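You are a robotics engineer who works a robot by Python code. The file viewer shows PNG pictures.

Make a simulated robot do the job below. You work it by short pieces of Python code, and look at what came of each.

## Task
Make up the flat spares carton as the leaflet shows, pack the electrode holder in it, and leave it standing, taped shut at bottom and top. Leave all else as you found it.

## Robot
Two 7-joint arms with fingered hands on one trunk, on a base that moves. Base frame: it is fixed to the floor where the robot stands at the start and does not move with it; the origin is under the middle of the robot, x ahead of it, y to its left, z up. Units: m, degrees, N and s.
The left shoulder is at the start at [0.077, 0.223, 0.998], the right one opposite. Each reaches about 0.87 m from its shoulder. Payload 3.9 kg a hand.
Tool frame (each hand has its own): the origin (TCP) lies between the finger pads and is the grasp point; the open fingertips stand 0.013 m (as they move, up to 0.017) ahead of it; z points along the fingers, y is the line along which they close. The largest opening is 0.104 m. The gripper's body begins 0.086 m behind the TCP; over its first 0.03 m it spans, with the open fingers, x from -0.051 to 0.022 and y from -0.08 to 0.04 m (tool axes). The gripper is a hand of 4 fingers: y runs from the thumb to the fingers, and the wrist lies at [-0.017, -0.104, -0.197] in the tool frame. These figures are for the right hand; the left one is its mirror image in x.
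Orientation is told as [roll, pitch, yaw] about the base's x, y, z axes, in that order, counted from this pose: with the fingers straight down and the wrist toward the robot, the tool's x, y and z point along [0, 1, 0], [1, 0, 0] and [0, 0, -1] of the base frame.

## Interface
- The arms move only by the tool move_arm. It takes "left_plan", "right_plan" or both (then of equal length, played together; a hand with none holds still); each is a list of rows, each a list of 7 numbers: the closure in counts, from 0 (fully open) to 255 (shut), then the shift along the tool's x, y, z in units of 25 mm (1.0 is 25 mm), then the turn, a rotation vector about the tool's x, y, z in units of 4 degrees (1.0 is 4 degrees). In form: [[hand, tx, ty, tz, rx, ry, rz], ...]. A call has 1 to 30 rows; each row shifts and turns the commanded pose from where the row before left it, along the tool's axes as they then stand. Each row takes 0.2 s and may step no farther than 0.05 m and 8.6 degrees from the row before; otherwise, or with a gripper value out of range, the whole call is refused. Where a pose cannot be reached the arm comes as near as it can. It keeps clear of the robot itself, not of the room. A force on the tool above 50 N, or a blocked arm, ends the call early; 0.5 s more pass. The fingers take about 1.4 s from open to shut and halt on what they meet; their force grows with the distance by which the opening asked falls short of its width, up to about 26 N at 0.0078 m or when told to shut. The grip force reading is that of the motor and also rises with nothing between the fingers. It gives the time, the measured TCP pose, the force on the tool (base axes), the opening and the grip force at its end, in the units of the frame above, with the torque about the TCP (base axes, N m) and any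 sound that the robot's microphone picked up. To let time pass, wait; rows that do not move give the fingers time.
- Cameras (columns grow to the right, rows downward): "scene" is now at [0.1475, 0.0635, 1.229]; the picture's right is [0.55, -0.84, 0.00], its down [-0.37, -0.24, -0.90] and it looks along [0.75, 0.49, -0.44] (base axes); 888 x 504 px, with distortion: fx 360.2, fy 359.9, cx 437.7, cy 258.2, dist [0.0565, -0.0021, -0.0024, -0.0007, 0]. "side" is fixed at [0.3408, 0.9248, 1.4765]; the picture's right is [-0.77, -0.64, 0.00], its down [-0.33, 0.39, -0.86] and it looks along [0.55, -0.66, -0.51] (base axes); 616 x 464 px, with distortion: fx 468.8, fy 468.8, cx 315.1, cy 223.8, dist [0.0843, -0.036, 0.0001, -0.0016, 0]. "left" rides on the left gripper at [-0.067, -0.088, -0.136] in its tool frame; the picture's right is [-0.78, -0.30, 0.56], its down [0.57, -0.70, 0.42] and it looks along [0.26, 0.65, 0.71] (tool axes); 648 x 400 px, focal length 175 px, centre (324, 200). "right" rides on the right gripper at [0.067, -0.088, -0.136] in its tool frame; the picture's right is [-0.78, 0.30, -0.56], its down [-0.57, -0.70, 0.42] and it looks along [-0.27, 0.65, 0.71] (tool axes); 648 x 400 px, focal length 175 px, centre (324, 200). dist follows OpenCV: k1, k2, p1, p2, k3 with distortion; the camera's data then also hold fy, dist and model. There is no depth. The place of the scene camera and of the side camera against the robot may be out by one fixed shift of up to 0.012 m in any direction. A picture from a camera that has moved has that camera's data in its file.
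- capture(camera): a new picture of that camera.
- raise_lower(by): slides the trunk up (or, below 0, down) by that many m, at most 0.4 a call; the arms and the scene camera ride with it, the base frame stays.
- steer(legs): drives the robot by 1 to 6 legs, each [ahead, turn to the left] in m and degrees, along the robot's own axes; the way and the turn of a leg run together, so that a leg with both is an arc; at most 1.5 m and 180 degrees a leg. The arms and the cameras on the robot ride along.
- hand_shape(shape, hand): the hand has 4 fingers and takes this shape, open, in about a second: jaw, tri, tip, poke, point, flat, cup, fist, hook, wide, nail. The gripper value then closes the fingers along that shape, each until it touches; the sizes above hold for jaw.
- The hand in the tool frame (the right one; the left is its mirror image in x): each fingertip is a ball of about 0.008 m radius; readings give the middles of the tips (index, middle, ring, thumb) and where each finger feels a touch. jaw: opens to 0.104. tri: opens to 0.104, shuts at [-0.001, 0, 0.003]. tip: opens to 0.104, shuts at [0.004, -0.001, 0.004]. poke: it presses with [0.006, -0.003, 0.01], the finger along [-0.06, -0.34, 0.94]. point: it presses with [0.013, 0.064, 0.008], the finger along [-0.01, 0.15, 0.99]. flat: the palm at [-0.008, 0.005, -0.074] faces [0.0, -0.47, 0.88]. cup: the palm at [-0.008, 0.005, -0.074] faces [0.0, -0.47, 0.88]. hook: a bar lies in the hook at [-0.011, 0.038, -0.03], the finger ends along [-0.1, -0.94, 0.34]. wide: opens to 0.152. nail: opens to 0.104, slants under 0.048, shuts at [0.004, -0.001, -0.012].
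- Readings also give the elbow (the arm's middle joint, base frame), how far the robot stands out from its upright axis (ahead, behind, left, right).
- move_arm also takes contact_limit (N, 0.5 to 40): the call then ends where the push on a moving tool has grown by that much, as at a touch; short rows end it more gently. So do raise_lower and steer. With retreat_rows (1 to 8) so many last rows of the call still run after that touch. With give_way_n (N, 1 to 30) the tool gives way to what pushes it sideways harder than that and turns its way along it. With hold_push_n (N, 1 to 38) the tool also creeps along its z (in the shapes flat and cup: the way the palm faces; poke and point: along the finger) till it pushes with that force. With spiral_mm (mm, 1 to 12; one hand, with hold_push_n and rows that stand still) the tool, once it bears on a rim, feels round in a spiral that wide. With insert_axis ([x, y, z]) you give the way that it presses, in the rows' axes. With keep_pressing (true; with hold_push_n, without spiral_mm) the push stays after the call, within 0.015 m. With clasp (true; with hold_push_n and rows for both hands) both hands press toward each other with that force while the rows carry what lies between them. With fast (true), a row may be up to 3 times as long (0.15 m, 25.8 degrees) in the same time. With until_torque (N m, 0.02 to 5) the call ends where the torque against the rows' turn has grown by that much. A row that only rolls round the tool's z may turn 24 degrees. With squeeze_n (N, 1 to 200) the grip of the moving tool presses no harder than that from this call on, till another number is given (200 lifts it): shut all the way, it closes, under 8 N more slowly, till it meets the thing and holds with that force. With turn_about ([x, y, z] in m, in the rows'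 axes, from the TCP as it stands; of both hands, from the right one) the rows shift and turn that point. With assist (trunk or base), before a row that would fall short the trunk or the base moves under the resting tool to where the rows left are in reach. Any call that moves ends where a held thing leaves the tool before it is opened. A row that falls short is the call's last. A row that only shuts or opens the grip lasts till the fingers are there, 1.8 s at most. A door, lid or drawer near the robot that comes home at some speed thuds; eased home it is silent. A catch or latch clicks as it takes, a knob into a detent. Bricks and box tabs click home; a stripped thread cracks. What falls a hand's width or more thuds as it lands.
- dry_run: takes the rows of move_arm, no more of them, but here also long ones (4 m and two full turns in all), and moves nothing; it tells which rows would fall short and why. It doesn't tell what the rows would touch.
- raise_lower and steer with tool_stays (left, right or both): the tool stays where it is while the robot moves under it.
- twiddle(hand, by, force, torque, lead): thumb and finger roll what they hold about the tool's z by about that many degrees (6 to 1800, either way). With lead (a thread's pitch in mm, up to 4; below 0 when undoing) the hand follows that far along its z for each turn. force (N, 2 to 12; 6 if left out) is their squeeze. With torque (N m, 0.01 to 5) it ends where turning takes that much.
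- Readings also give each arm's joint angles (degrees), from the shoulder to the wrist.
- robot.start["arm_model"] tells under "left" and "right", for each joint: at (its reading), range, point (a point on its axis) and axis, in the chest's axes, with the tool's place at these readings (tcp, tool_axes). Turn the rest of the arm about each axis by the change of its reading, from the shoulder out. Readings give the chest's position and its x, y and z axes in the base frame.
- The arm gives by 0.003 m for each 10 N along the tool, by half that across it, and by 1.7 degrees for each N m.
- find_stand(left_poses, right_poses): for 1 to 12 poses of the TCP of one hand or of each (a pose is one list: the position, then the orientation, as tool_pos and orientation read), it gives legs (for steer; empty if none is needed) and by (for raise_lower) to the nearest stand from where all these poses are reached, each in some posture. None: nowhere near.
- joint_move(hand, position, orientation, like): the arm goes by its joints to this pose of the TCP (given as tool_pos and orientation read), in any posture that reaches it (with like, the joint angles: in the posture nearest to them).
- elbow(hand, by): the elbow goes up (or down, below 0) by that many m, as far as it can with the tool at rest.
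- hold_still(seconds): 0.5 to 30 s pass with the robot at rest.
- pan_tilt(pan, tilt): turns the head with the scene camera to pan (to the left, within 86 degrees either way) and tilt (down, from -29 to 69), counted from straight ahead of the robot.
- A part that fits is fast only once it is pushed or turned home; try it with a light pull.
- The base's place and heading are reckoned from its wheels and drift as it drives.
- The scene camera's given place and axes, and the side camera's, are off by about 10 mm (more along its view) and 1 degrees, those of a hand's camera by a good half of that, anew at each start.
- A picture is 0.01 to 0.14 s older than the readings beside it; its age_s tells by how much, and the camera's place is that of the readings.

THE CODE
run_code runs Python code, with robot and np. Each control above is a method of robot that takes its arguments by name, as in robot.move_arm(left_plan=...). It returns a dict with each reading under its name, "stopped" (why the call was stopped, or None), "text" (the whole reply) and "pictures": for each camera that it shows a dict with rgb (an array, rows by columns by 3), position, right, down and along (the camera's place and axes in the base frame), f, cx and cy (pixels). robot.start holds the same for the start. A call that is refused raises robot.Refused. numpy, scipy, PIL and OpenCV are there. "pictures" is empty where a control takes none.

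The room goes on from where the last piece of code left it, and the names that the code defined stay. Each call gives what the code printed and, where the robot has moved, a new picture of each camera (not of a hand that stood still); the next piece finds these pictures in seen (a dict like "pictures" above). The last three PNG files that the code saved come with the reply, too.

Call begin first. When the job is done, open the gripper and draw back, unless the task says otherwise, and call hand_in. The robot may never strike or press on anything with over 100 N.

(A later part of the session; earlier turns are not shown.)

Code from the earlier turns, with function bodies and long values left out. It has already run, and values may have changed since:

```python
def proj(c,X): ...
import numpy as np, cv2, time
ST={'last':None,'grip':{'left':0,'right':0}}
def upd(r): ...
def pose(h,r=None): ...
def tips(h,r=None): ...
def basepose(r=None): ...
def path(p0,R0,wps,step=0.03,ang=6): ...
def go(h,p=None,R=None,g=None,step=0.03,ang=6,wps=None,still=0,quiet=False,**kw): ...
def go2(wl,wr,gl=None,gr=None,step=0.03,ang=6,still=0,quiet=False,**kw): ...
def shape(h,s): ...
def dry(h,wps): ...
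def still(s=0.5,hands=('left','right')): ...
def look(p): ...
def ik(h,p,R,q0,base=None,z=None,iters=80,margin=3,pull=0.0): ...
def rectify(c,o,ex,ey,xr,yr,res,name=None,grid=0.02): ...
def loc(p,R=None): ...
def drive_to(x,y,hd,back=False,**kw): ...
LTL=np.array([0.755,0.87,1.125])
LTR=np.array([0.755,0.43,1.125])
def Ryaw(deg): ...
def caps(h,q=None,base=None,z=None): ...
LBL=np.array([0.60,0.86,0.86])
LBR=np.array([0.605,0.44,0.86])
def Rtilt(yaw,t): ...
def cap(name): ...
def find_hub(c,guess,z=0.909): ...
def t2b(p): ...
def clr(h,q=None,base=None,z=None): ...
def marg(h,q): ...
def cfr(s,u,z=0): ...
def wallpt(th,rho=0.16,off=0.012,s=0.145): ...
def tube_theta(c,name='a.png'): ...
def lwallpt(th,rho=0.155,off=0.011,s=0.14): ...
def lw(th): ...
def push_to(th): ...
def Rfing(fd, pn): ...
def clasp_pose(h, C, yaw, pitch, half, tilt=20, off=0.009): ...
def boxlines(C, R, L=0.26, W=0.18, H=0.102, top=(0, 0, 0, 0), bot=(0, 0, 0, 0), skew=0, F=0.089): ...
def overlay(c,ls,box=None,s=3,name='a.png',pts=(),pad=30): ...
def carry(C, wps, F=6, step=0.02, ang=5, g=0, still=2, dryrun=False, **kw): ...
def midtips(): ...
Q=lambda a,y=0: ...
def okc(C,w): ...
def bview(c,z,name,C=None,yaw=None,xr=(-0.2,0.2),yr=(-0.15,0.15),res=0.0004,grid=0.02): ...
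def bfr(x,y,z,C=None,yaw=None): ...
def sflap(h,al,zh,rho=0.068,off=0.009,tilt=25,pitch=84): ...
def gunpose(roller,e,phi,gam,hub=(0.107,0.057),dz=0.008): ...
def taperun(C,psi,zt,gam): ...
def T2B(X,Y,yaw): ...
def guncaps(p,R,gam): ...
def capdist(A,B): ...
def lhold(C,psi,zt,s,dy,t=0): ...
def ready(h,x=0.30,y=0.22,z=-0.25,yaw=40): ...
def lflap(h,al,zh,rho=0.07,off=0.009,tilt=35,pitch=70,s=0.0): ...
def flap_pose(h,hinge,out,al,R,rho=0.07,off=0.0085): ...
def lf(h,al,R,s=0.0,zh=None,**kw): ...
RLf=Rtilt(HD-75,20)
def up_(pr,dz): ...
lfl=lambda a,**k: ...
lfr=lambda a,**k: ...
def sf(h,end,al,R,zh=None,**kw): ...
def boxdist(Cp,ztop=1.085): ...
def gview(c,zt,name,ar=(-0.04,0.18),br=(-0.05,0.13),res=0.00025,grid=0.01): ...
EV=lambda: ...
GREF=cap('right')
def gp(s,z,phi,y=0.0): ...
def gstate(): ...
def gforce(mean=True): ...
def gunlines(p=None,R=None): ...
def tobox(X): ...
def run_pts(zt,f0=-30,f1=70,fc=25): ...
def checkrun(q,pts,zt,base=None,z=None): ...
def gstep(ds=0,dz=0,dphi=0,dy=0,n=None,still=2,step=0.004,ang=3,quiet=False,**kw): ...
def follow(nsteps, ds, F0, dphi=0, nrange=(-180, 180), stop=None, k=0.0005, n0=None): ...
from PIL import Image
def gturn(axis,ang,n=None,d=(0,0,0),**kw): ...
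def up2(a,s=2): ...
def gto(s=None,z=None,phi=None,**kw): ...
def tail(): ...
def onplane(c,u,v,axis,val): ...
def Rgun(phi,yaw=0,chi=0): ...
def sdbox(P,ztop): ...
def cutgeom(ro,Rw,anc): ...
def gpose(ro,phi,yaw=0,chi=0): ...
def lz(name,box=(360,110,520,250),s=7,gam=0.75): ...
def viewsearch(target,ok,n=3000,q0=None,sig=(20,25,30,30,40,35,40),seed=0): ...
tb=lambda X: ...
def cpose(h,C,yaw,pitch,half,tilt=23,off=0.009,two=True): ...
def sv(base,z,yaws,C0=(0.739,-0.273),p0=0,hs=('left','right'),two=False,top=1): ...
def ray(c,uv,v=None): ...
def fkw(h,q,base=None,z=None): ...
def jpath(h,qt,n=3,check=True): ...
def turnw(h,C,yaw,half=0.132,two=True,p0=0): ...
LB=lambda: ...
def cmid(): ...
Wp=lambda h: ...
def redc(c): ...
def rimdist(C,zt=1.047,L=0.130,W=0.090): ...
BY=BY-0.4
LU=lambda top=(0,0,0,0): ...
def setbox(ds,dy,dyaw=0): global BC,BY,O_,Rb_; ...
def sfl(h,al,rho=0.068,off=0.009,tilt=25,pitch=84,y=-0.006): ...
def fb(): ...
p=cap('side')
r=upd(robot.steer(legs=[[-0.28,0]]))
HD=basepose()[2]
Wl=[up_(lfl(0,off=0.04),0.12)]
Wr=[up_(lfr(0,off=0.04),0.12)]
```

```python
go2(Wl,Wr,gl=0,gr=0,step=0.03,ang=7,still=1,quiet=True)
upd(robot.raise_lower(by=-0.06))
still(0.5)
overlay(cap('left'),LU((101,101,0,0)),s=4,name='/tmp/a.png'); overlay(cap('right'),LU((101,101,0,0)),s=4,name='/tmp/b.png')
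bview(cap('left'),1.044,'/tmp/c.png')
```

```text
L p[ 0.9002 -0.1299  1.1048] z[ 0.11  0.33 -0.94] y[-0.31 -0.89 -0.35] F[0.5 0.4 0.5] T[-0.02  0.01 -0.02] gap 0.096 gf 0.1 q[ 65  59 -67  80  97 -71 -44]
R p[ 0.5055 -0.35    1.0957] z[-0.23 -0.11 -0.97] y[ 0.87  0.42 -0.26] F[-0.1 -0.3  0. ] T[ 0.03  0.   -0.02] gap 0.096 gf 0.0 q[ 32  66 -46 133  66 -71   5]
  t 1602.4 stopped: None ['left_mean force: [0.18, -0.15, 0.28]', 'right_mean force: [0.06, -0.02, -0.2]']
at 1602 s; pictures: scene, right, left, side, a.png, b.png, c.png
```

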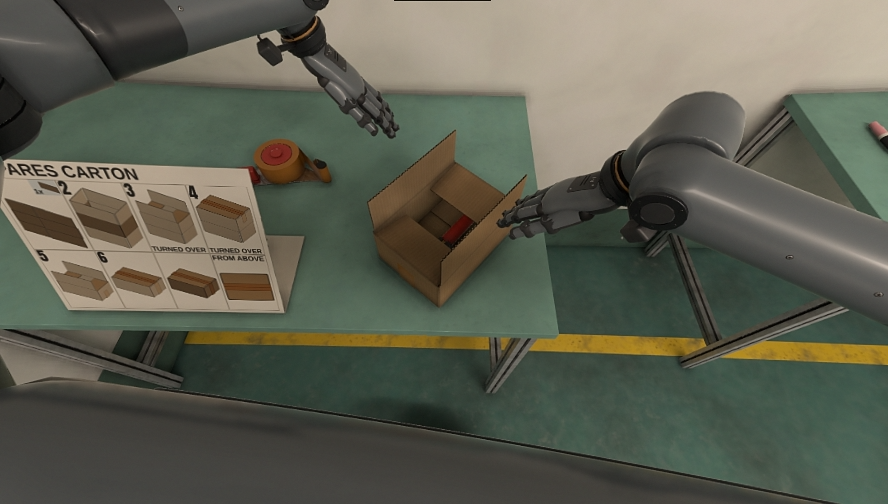

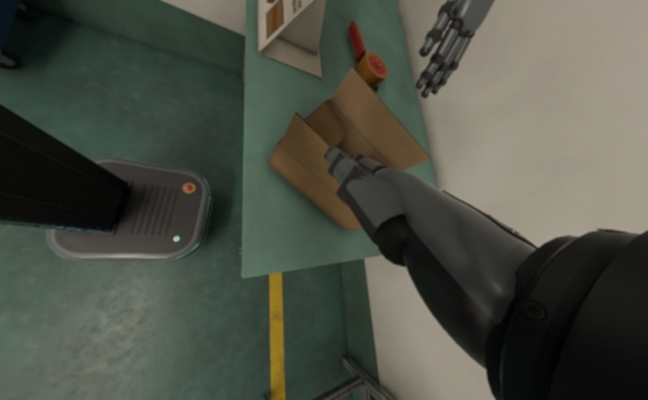

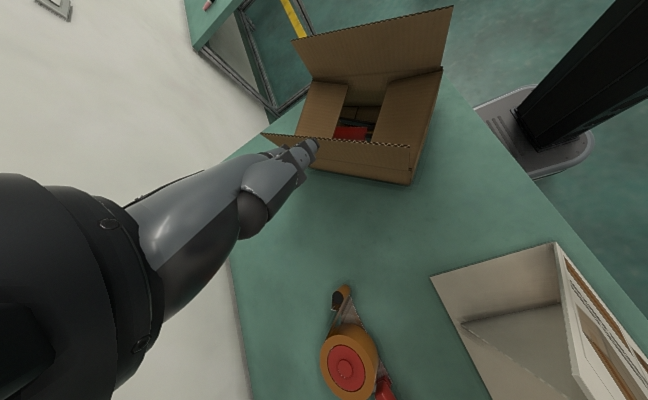

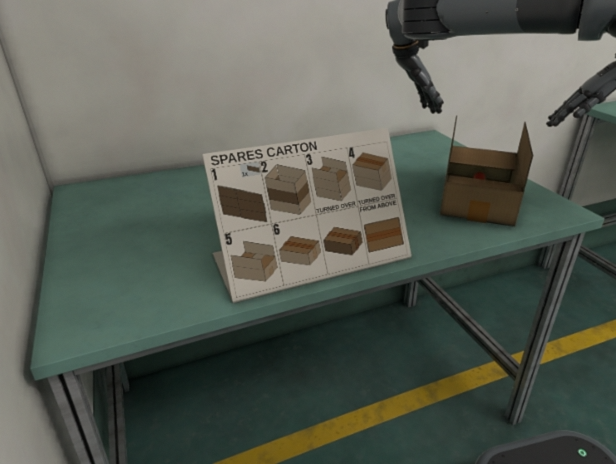

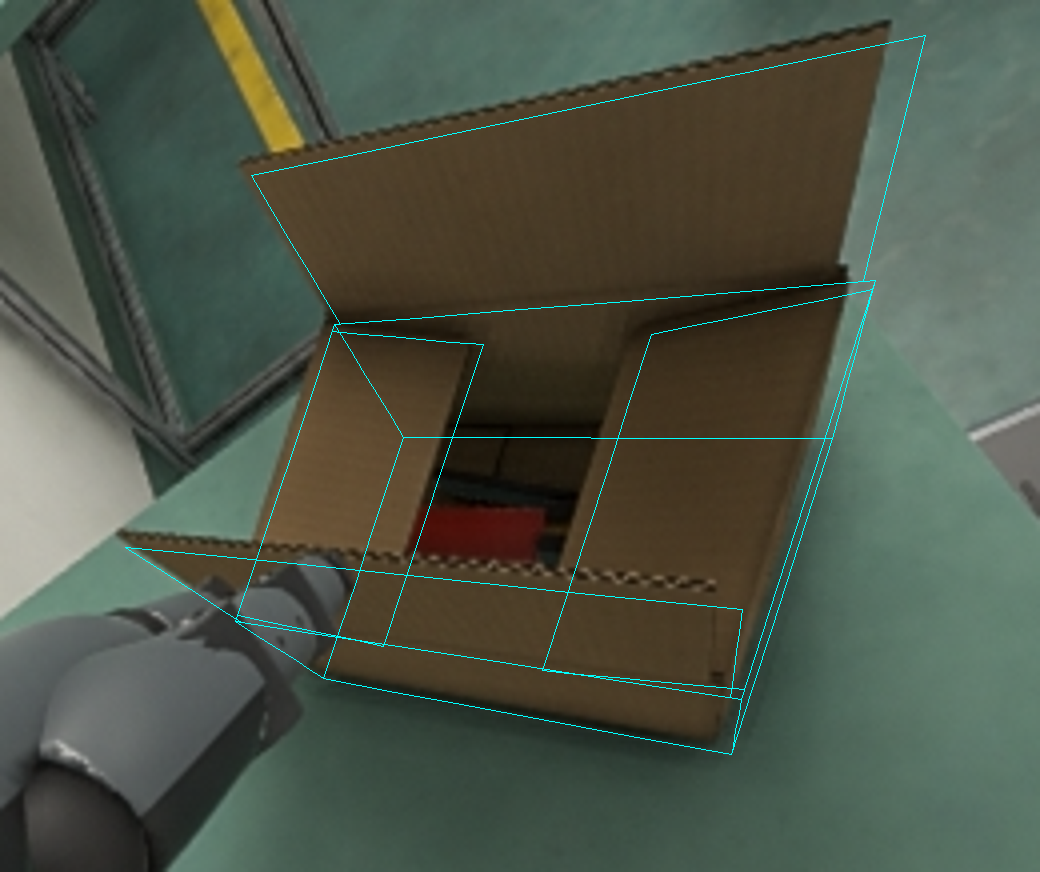

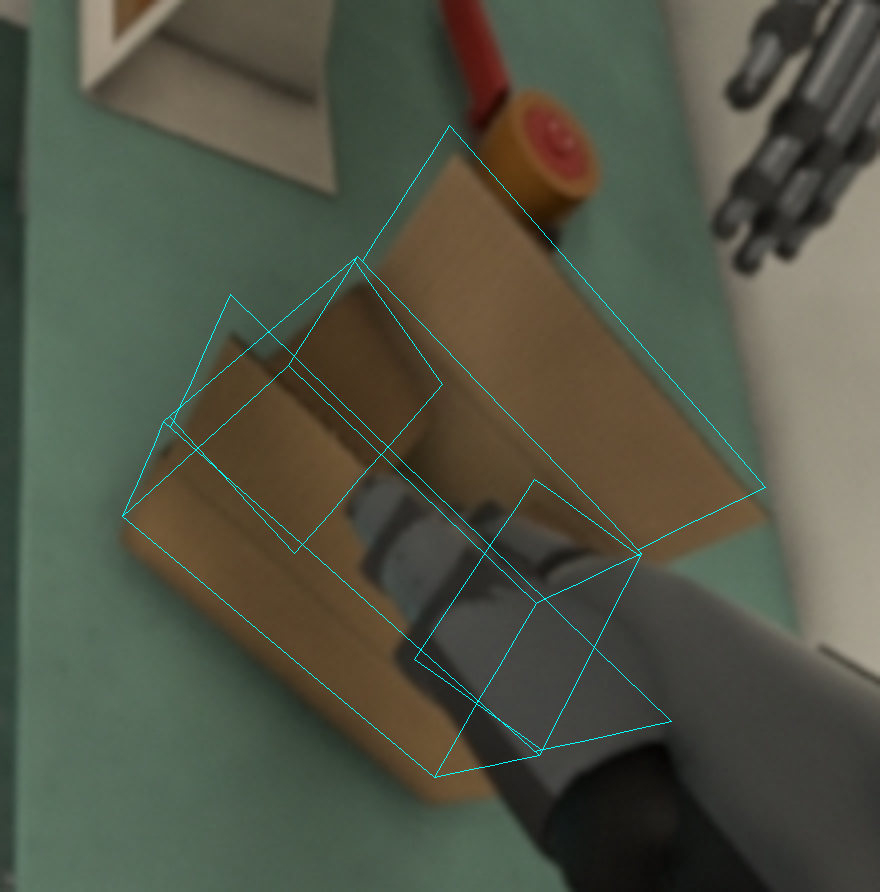

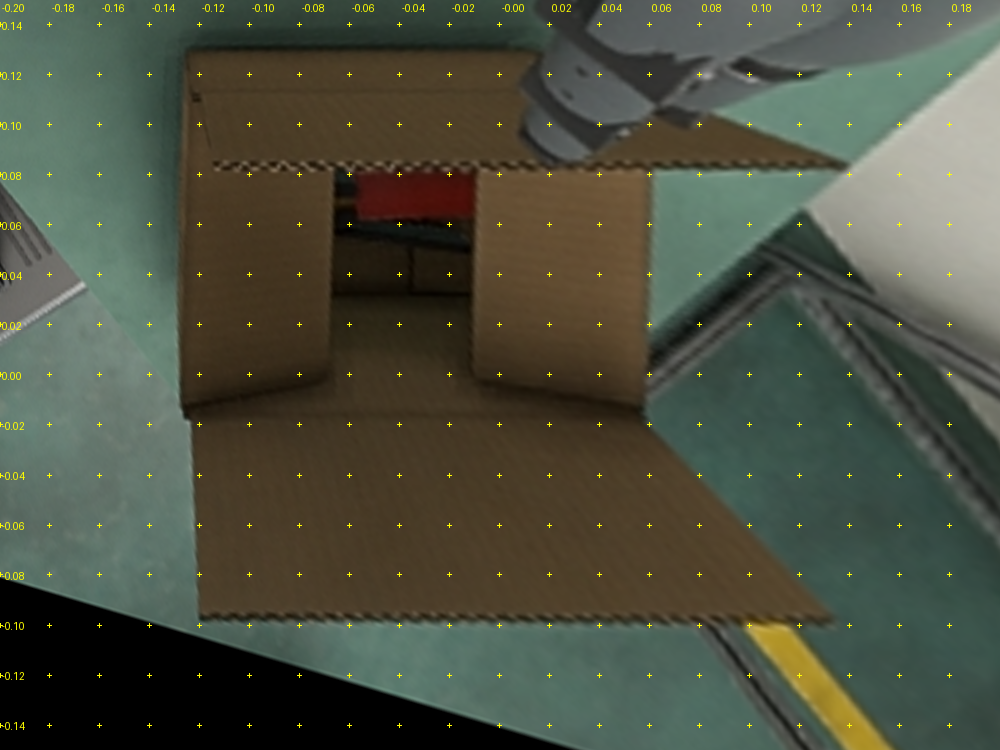

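```python
setbox(0.0095,-0.007,-0.1)
go2([lfl(0,off=0.04),lfl(0,off=0.018)],[lfr(0,off=0.04),lfr(0,off=0.018)],gl=0,gr=0,step=0.012,still=1,quiet=True)
for A in ((0,8,16,24),(32,40,48,56),(64,72,78),(82,86)):
    go2([lfl(a) for a in A],[lfr(a) for a in A],gl=0,gr=0,step=0.006,still=2,quiet=True,contact_limit=9); print(A[-1],fb(),ST['last']['stopped'])
    if ST['last']['stopped']: break
print([tobox(t) for t in tips('left')],[tobox(t) for t in tips('right')])
p=cap('side'); Image.fromarray(p['rgb'][100:240,420:560]).resize((980,980),Image.LANCZOS).save('/tmp/side_z.png')
```

```text
[ 0.7284 -0.2788  0.9   ] -68.3
24 [array([-0.6,  5.4,  0. ]), array([-0.5, -6.3, -0.4])] None
56 [array([2.5, 0. , 5.9]), array([ 0.5, -2.1,  3.4])] None
78 [array([0.8, 1. , 4.6]), array([-0. , -1.5,  4.1])] None
86 [array([-0.9,  1.7,  3.5]), array([0.2, 1.3, 4.6])] None
[array([-0.004,  0.009,  0.977]), array([0.02 , 0.023, 0.971]), array([0.034, 0.05 , 0.975]), array([-0.043,  0.009,  1.012])] [array([-0.029, -0.032,  0.977]), array([-0.002, -0.02 ,  0.97 ]), array([ 0.026, -0.023,  0.977]), array([-0.051, -0.066,  1.009])]
at 1615 s; pictures: scene, right, left, side, side_z.png
```

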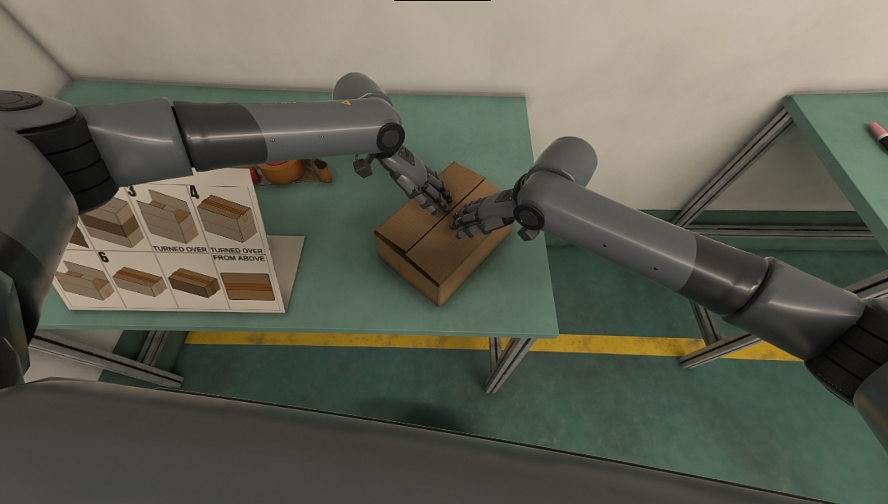

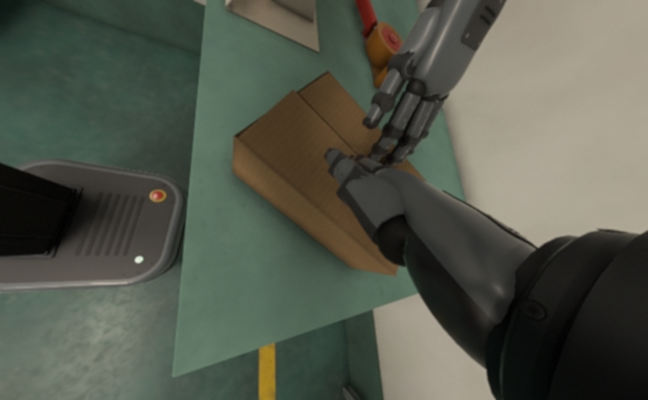

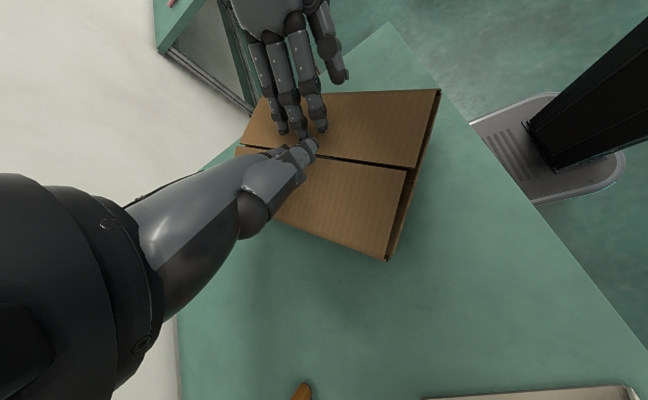

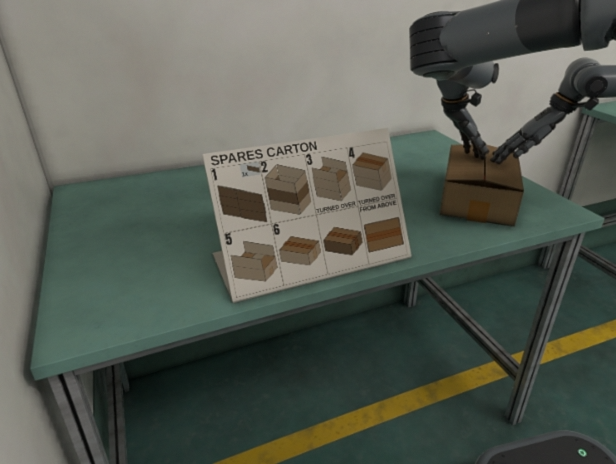

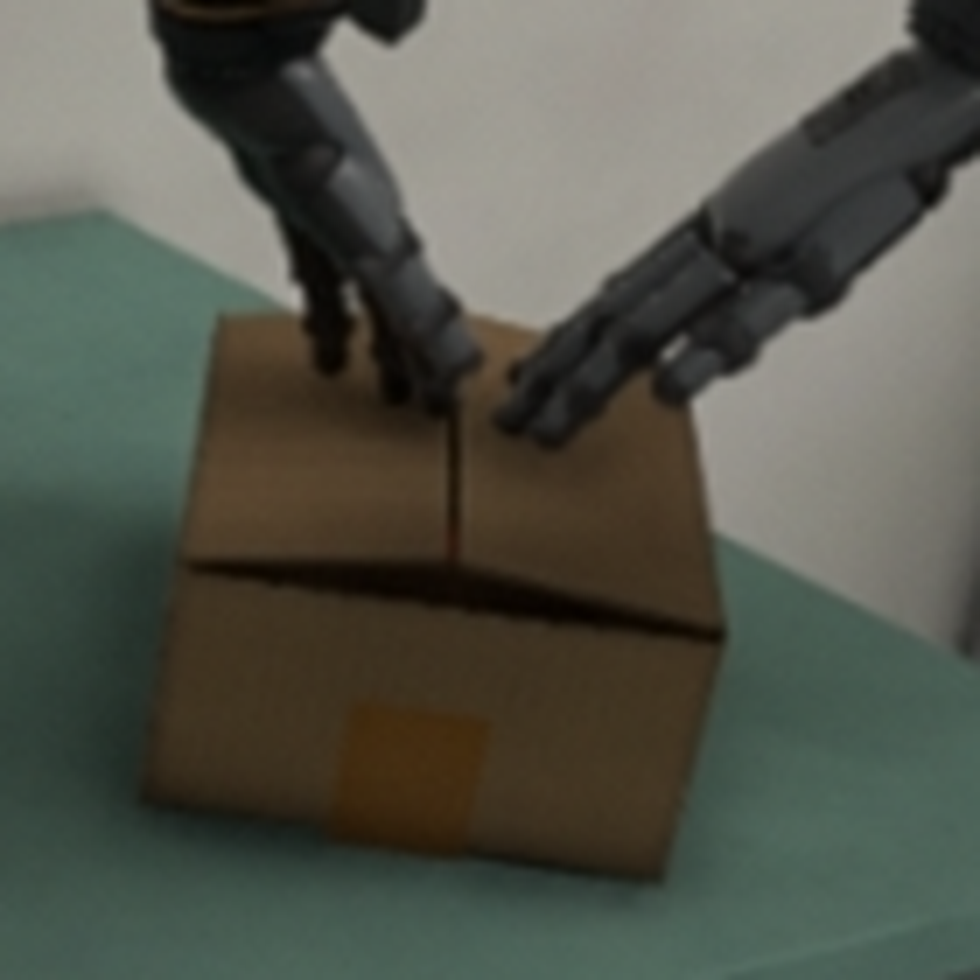

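```python
def step2(dz):
    pl_={}
    for h in ('left','right'):
        pl_[h+'_plan']=[[0]+[float(x) for x in pose(h)[1].T@np.array([0,0,dz])/0.025]+[0,0,0]]+[[0,0,0,0,0,0,0]]*3
    return upd(robot.move_arm(**pl_))
for i in range(8):
    step2(-0.002); F_=fb(); print(F_,tobox(tips('left')[1]),tobox(tips('right')[1]))
    if min(F_[0][2],F_[1][2])>7 or max(F_[0][2],F_[1][2])>10: break
p=cap('side'); Image.fromarray(p['rgb'][100:240,420:560]).resize((980,980),Image.LANCZOS).save('/tmp/side_z.png')
```

```text
[array([-0.4,  0.9,  3.8]), array([-0.1,  2.5,  4.6])] [0.02  0.024 0.965] [-0.001 -0.023  0.968]
[array([-0.1, -0.6,  3.8]), array([-0.1,  1.9,  4.3])] [0.019 0.023 0.963] [-0.001 -0.023  0.967]
[array([-1. ,  0.9,  3.3]), array([0.3, 1.6, 3.9])] [0.02  0.023 0.962] [-0.    -0.022  0.964]
[array([-1.3,  1. ,  4.8]), array([0. , 2.2, 3.6])] [0.019 0.022 0.96 ] [-0.002 -0.021  0.963]
[array([-1.3,  0.9,  7. ]), array([0.6, 1.8, 3.7])] [0.02  0.022 0.96 ] [-0.002 -0.021  0.96 ]
[array([-1.3,  0.2,  8.6]), array([0.6, 2.1, 4.4])] [0.021 0.021 0.959] [-0.003 -0.023  0.96 ]
[array([-1.6,  1.5, 10.6]), array([ 0.7, -0.9,  7.4])] [0.021 0.022 0.959] [-0.004 -0.022  0.959]
at 1623 s; pictures: scene, right, left, side, side_z.png
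```

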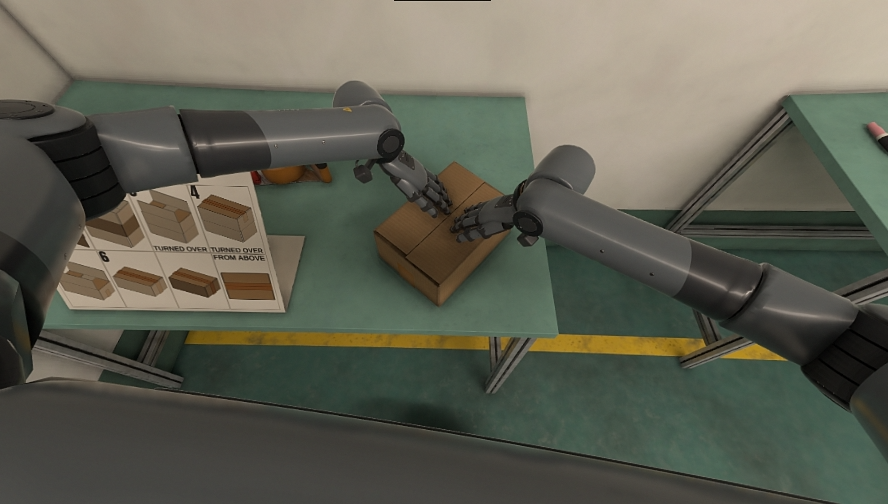

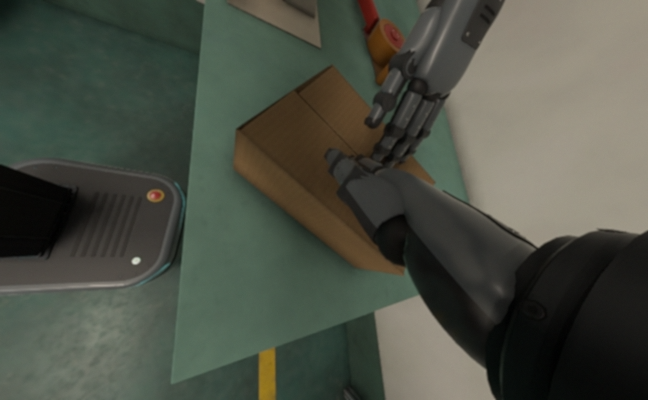

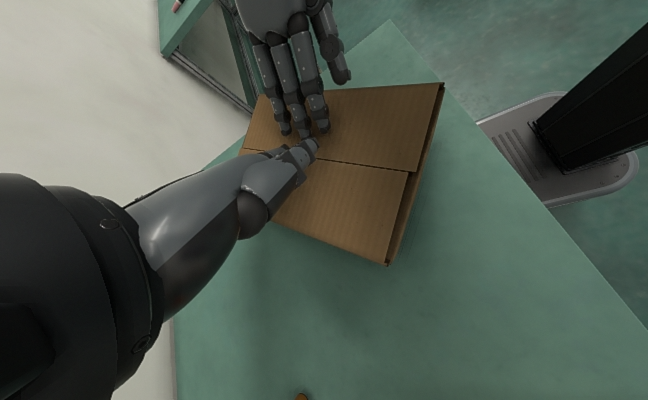

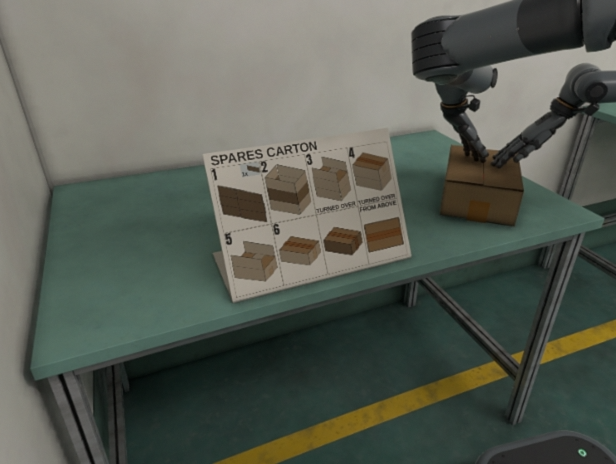

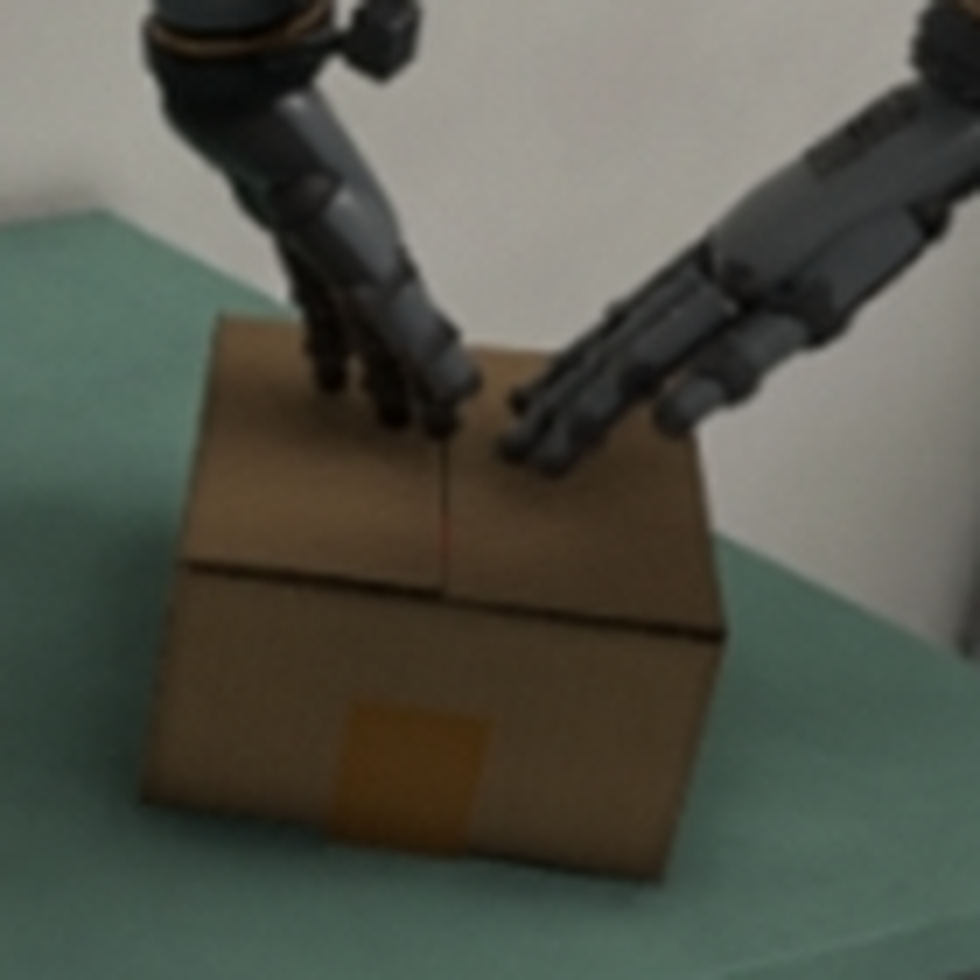

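```python
ZTOP=0.952
go2([lfl(80),lfl(60,off=0.015),up_(lfl(50,off=0.03),0.09)],[lfr(80),lfr(60,off=0.015),up_(lfr(50,off=0.03),0.09)],gl=0,gr=0,step=0.012,still=2,quiet=True)
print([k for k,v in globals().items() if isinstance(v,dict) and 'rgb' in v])
c=cap('left'); Image.fromarray(up2(c['rgb'])).save('/tmp/a.png')
look(t2b(np.array([0.70,0.62,0.98])))
c=cap('scene'); uv=proj(c,np.array([t2b(LTL),t2b(LTR),t2b(LBL),t2b(LBR)])); print(uv)
x0,y0=np.maximum(uv.min(0)-20,0).astype(int); x1,y1=(uv.max(0)+20).astype(int)
Image.fromarray(c['rgb'][y0:y1,x0:x1]).resize(((x1-x0)*4,(y1-y0)*4),Image.LANCZOS).save('/tmp/b.png')
```

```text
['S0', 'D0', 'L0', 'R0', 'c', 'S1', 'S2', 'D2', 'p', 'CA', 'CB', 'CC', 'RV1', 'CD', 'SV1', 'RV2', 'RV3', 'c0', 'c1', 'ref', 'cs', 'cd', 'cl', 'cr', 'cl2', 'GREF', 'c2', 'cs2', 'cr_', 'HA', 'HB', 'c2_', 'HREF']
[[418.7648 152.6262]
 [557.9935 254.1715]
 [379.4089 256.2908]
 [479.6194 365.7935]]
at 1628 s; pictures: scene, right, left, side, a.png, b.png
```

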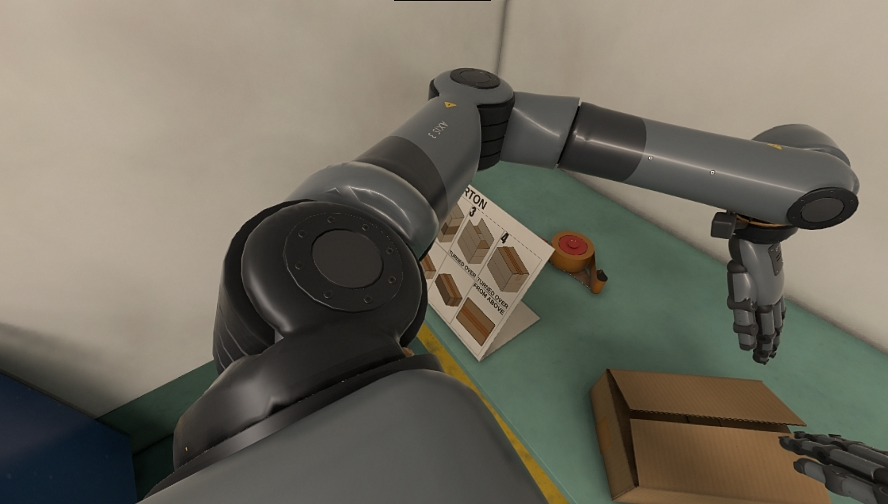

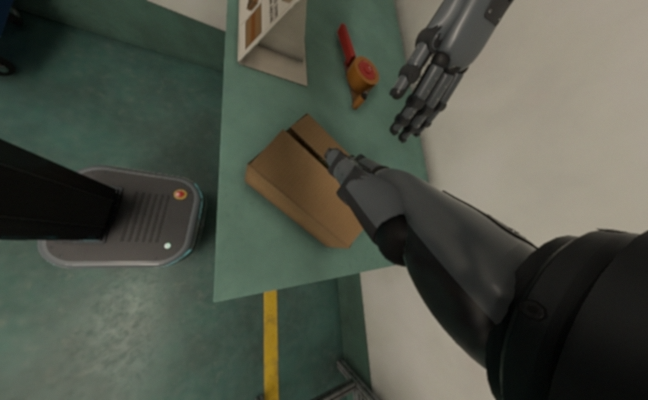

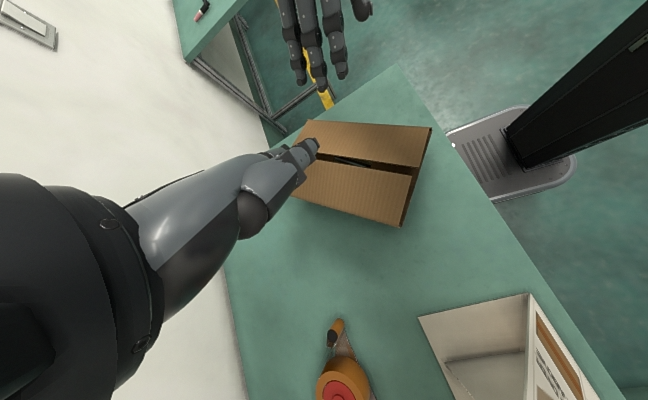

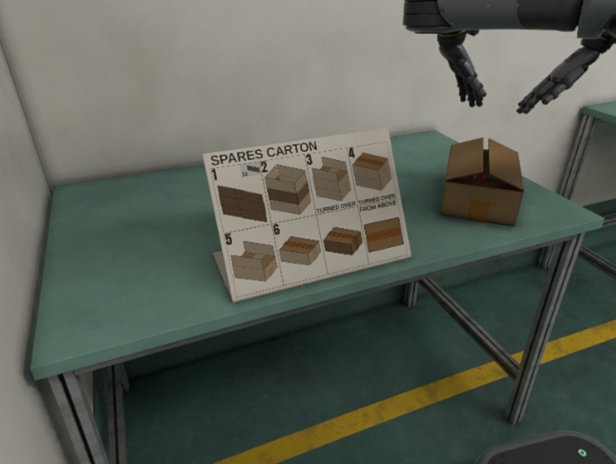

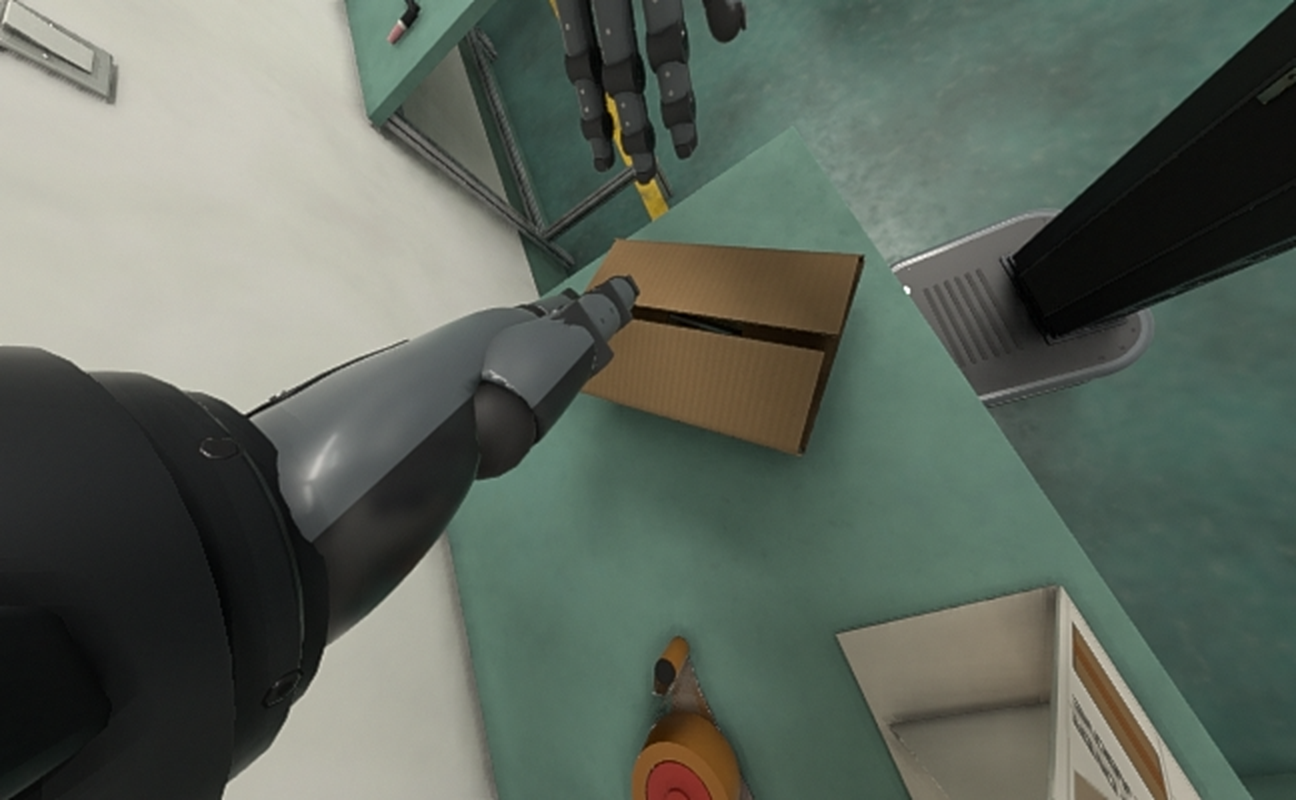

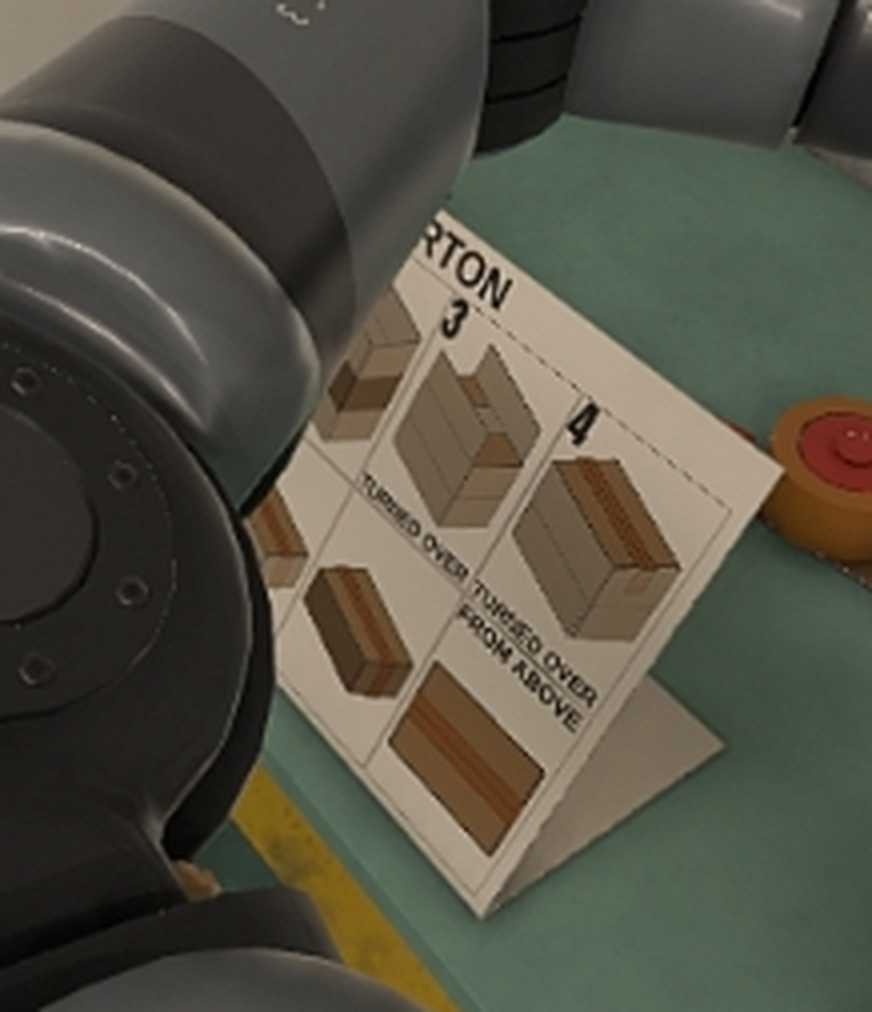

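```python
upd(robot.raise_lower(by=0.055)); HD=basepose()[2]
pk=(loc([0.52,0.40,-0.15]),Rtilt(HD-25,-25)); pcr=(loc([0.611,-0.088,-0.22]),Ryaw(HD+14))
go('left',*pk,g=0,step=0.04,ang=8); shape('left','jaw')
go('right',*pcr,g=0,step=0.04,ang=8); shape('right','wide')
drive_to(0.500,0.066,5); look(np.array([1.12,0,0.9]))
print(clr('left'),clr('right'),np.round(ST['last']['right_joint angles']))
```

```text
L p[0.8885 0.0387 1.3034] z[ 0.21 -0.37 -0.9 ] y[ 0.44 -0.79  0.43] F[ 0.4 -0.6  0.8] T[0.02 0.   0.03] gap 0.0959 gf 0.0 q[ 57 123 -70 120 163 -17 -60]
  t 1632.0 stopped: None ["left joints allow a turn about the tool's z of: [170.0, -10.0]"]
R p[ 0.6781 -0.4102  1.2346] z[-0.  0. -1.] y[ 0.93 -0.37 -0.  ] F[-1.5 -0.2  0.4] T[-0.02  0.05 -0.03] gap 0.096 gf 0.0 q[ 46  45 -46 112  39 -79  49]
  t 1635.0 stopped: None ["right joints allow a turn about the tool's z of: [130.0, -160.0]"]
[[0, 45.869203103226255], [0.27317600553489324, 0], [0, -5.269203103226232]] [0.4952 0.0715 5.9   ] None []
('palm', 0.275, 0.23, 'palm', 0.504) ('fore', 0.236, 0.288, 'upper', 0.423) [ 46.  45. -46. 112.  39. -79.  48.]
at 1645 s; pictures: scene, right, left, side
```

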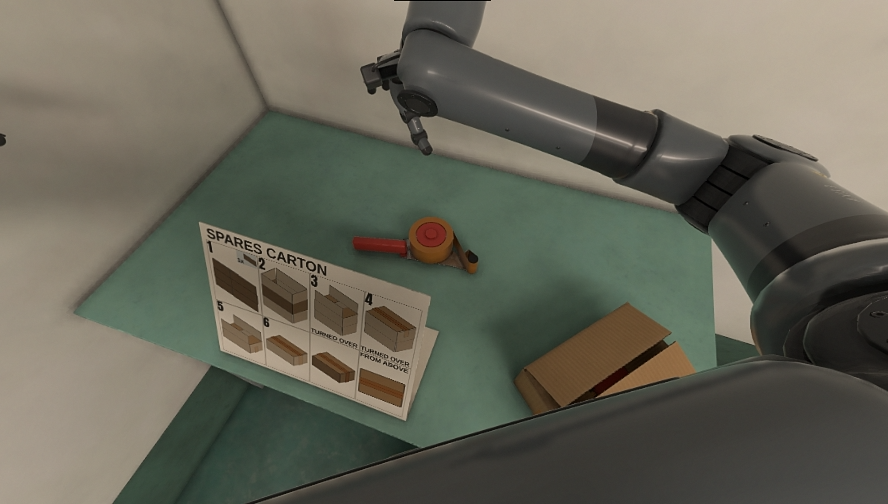

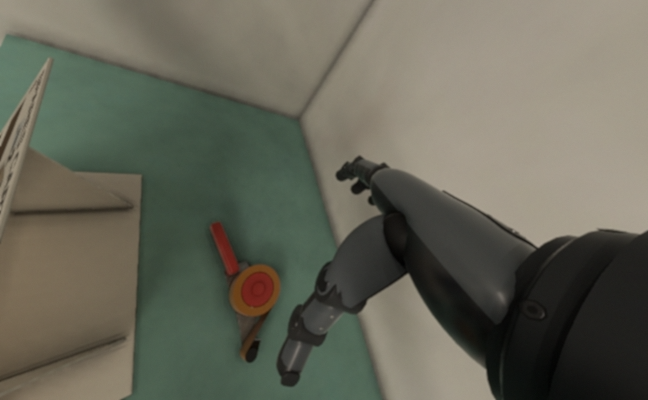

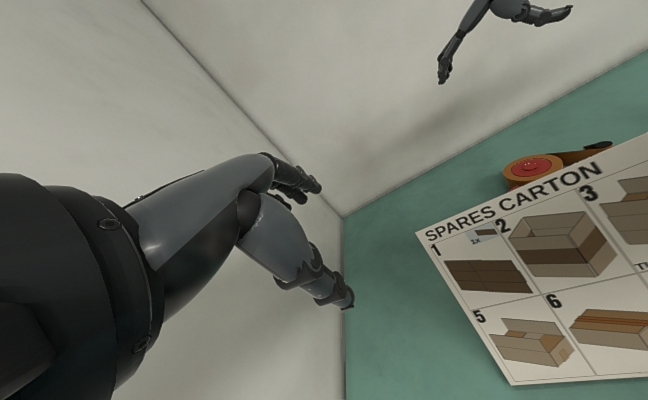

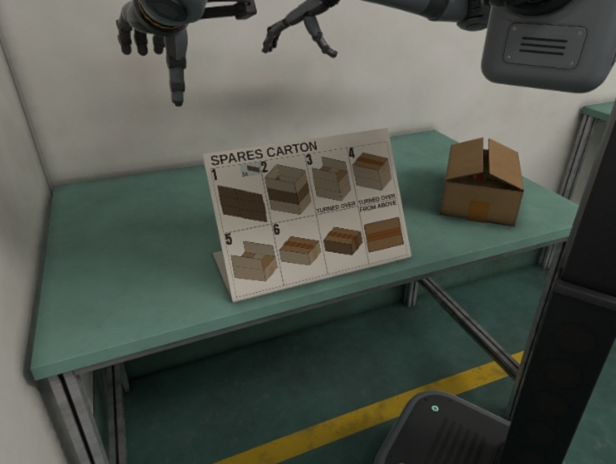

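```python
upd(robot.raise_lower(by=-0.035))
h_,r_=find_hub(cap('right'),[1.12,0.0]); print(h_,r_)
go('right',np.array([h_[0],h_[1],1.0]),Ryaw(19),g=0,still=2,quiet=True); print(clr('right'),boxdist(caps('right'),1.0),np.round(ST['last']['right_joint angles']))
c=cap('right'); h_,r_=find_hub(c,h_); print(h_,r_)
ang=np.radians(74); a_=np.array([np.cos(ang),np.sin(ang),0]); b_=np.array([np.sin(ang),-np.cos(ang),0])
rectify(c,np.array([h_[0],h_[1],0.895])-0.107*a_-0.057*b_,a_,b_,(-0.04,0.32),(-0.04,0.13),0.0003,'/tmp/a.png',grid=0.02)
rectify(GREF,np.array([1.133,0.012,0.895])-0.107*a_-0.057*b_,a_,b_,(-0.04,0.32),(-0.04,0.13),0.0003,'/tmp/b.png',grid=0.02)
print(find_hub(GREF,[1.133,0.012]), GREF['position'])
```

```text
[1.1153 0.0052] 0.03645468110980161
('fore', 0.081, 0.266, 'palm', 0.197) (0.151, 'elbow') [ 31.  42. -54.  96.  23. -55.  48.]
[1.1136 0.0049] 0.036093805378190714
(array([1.1489, 0.0241]), np.float64(0.023352610400218205)) [1.0315 0.0516 1.0462]
at 1652 s; pictures: scene, right, left, side, a.png, b.png
```

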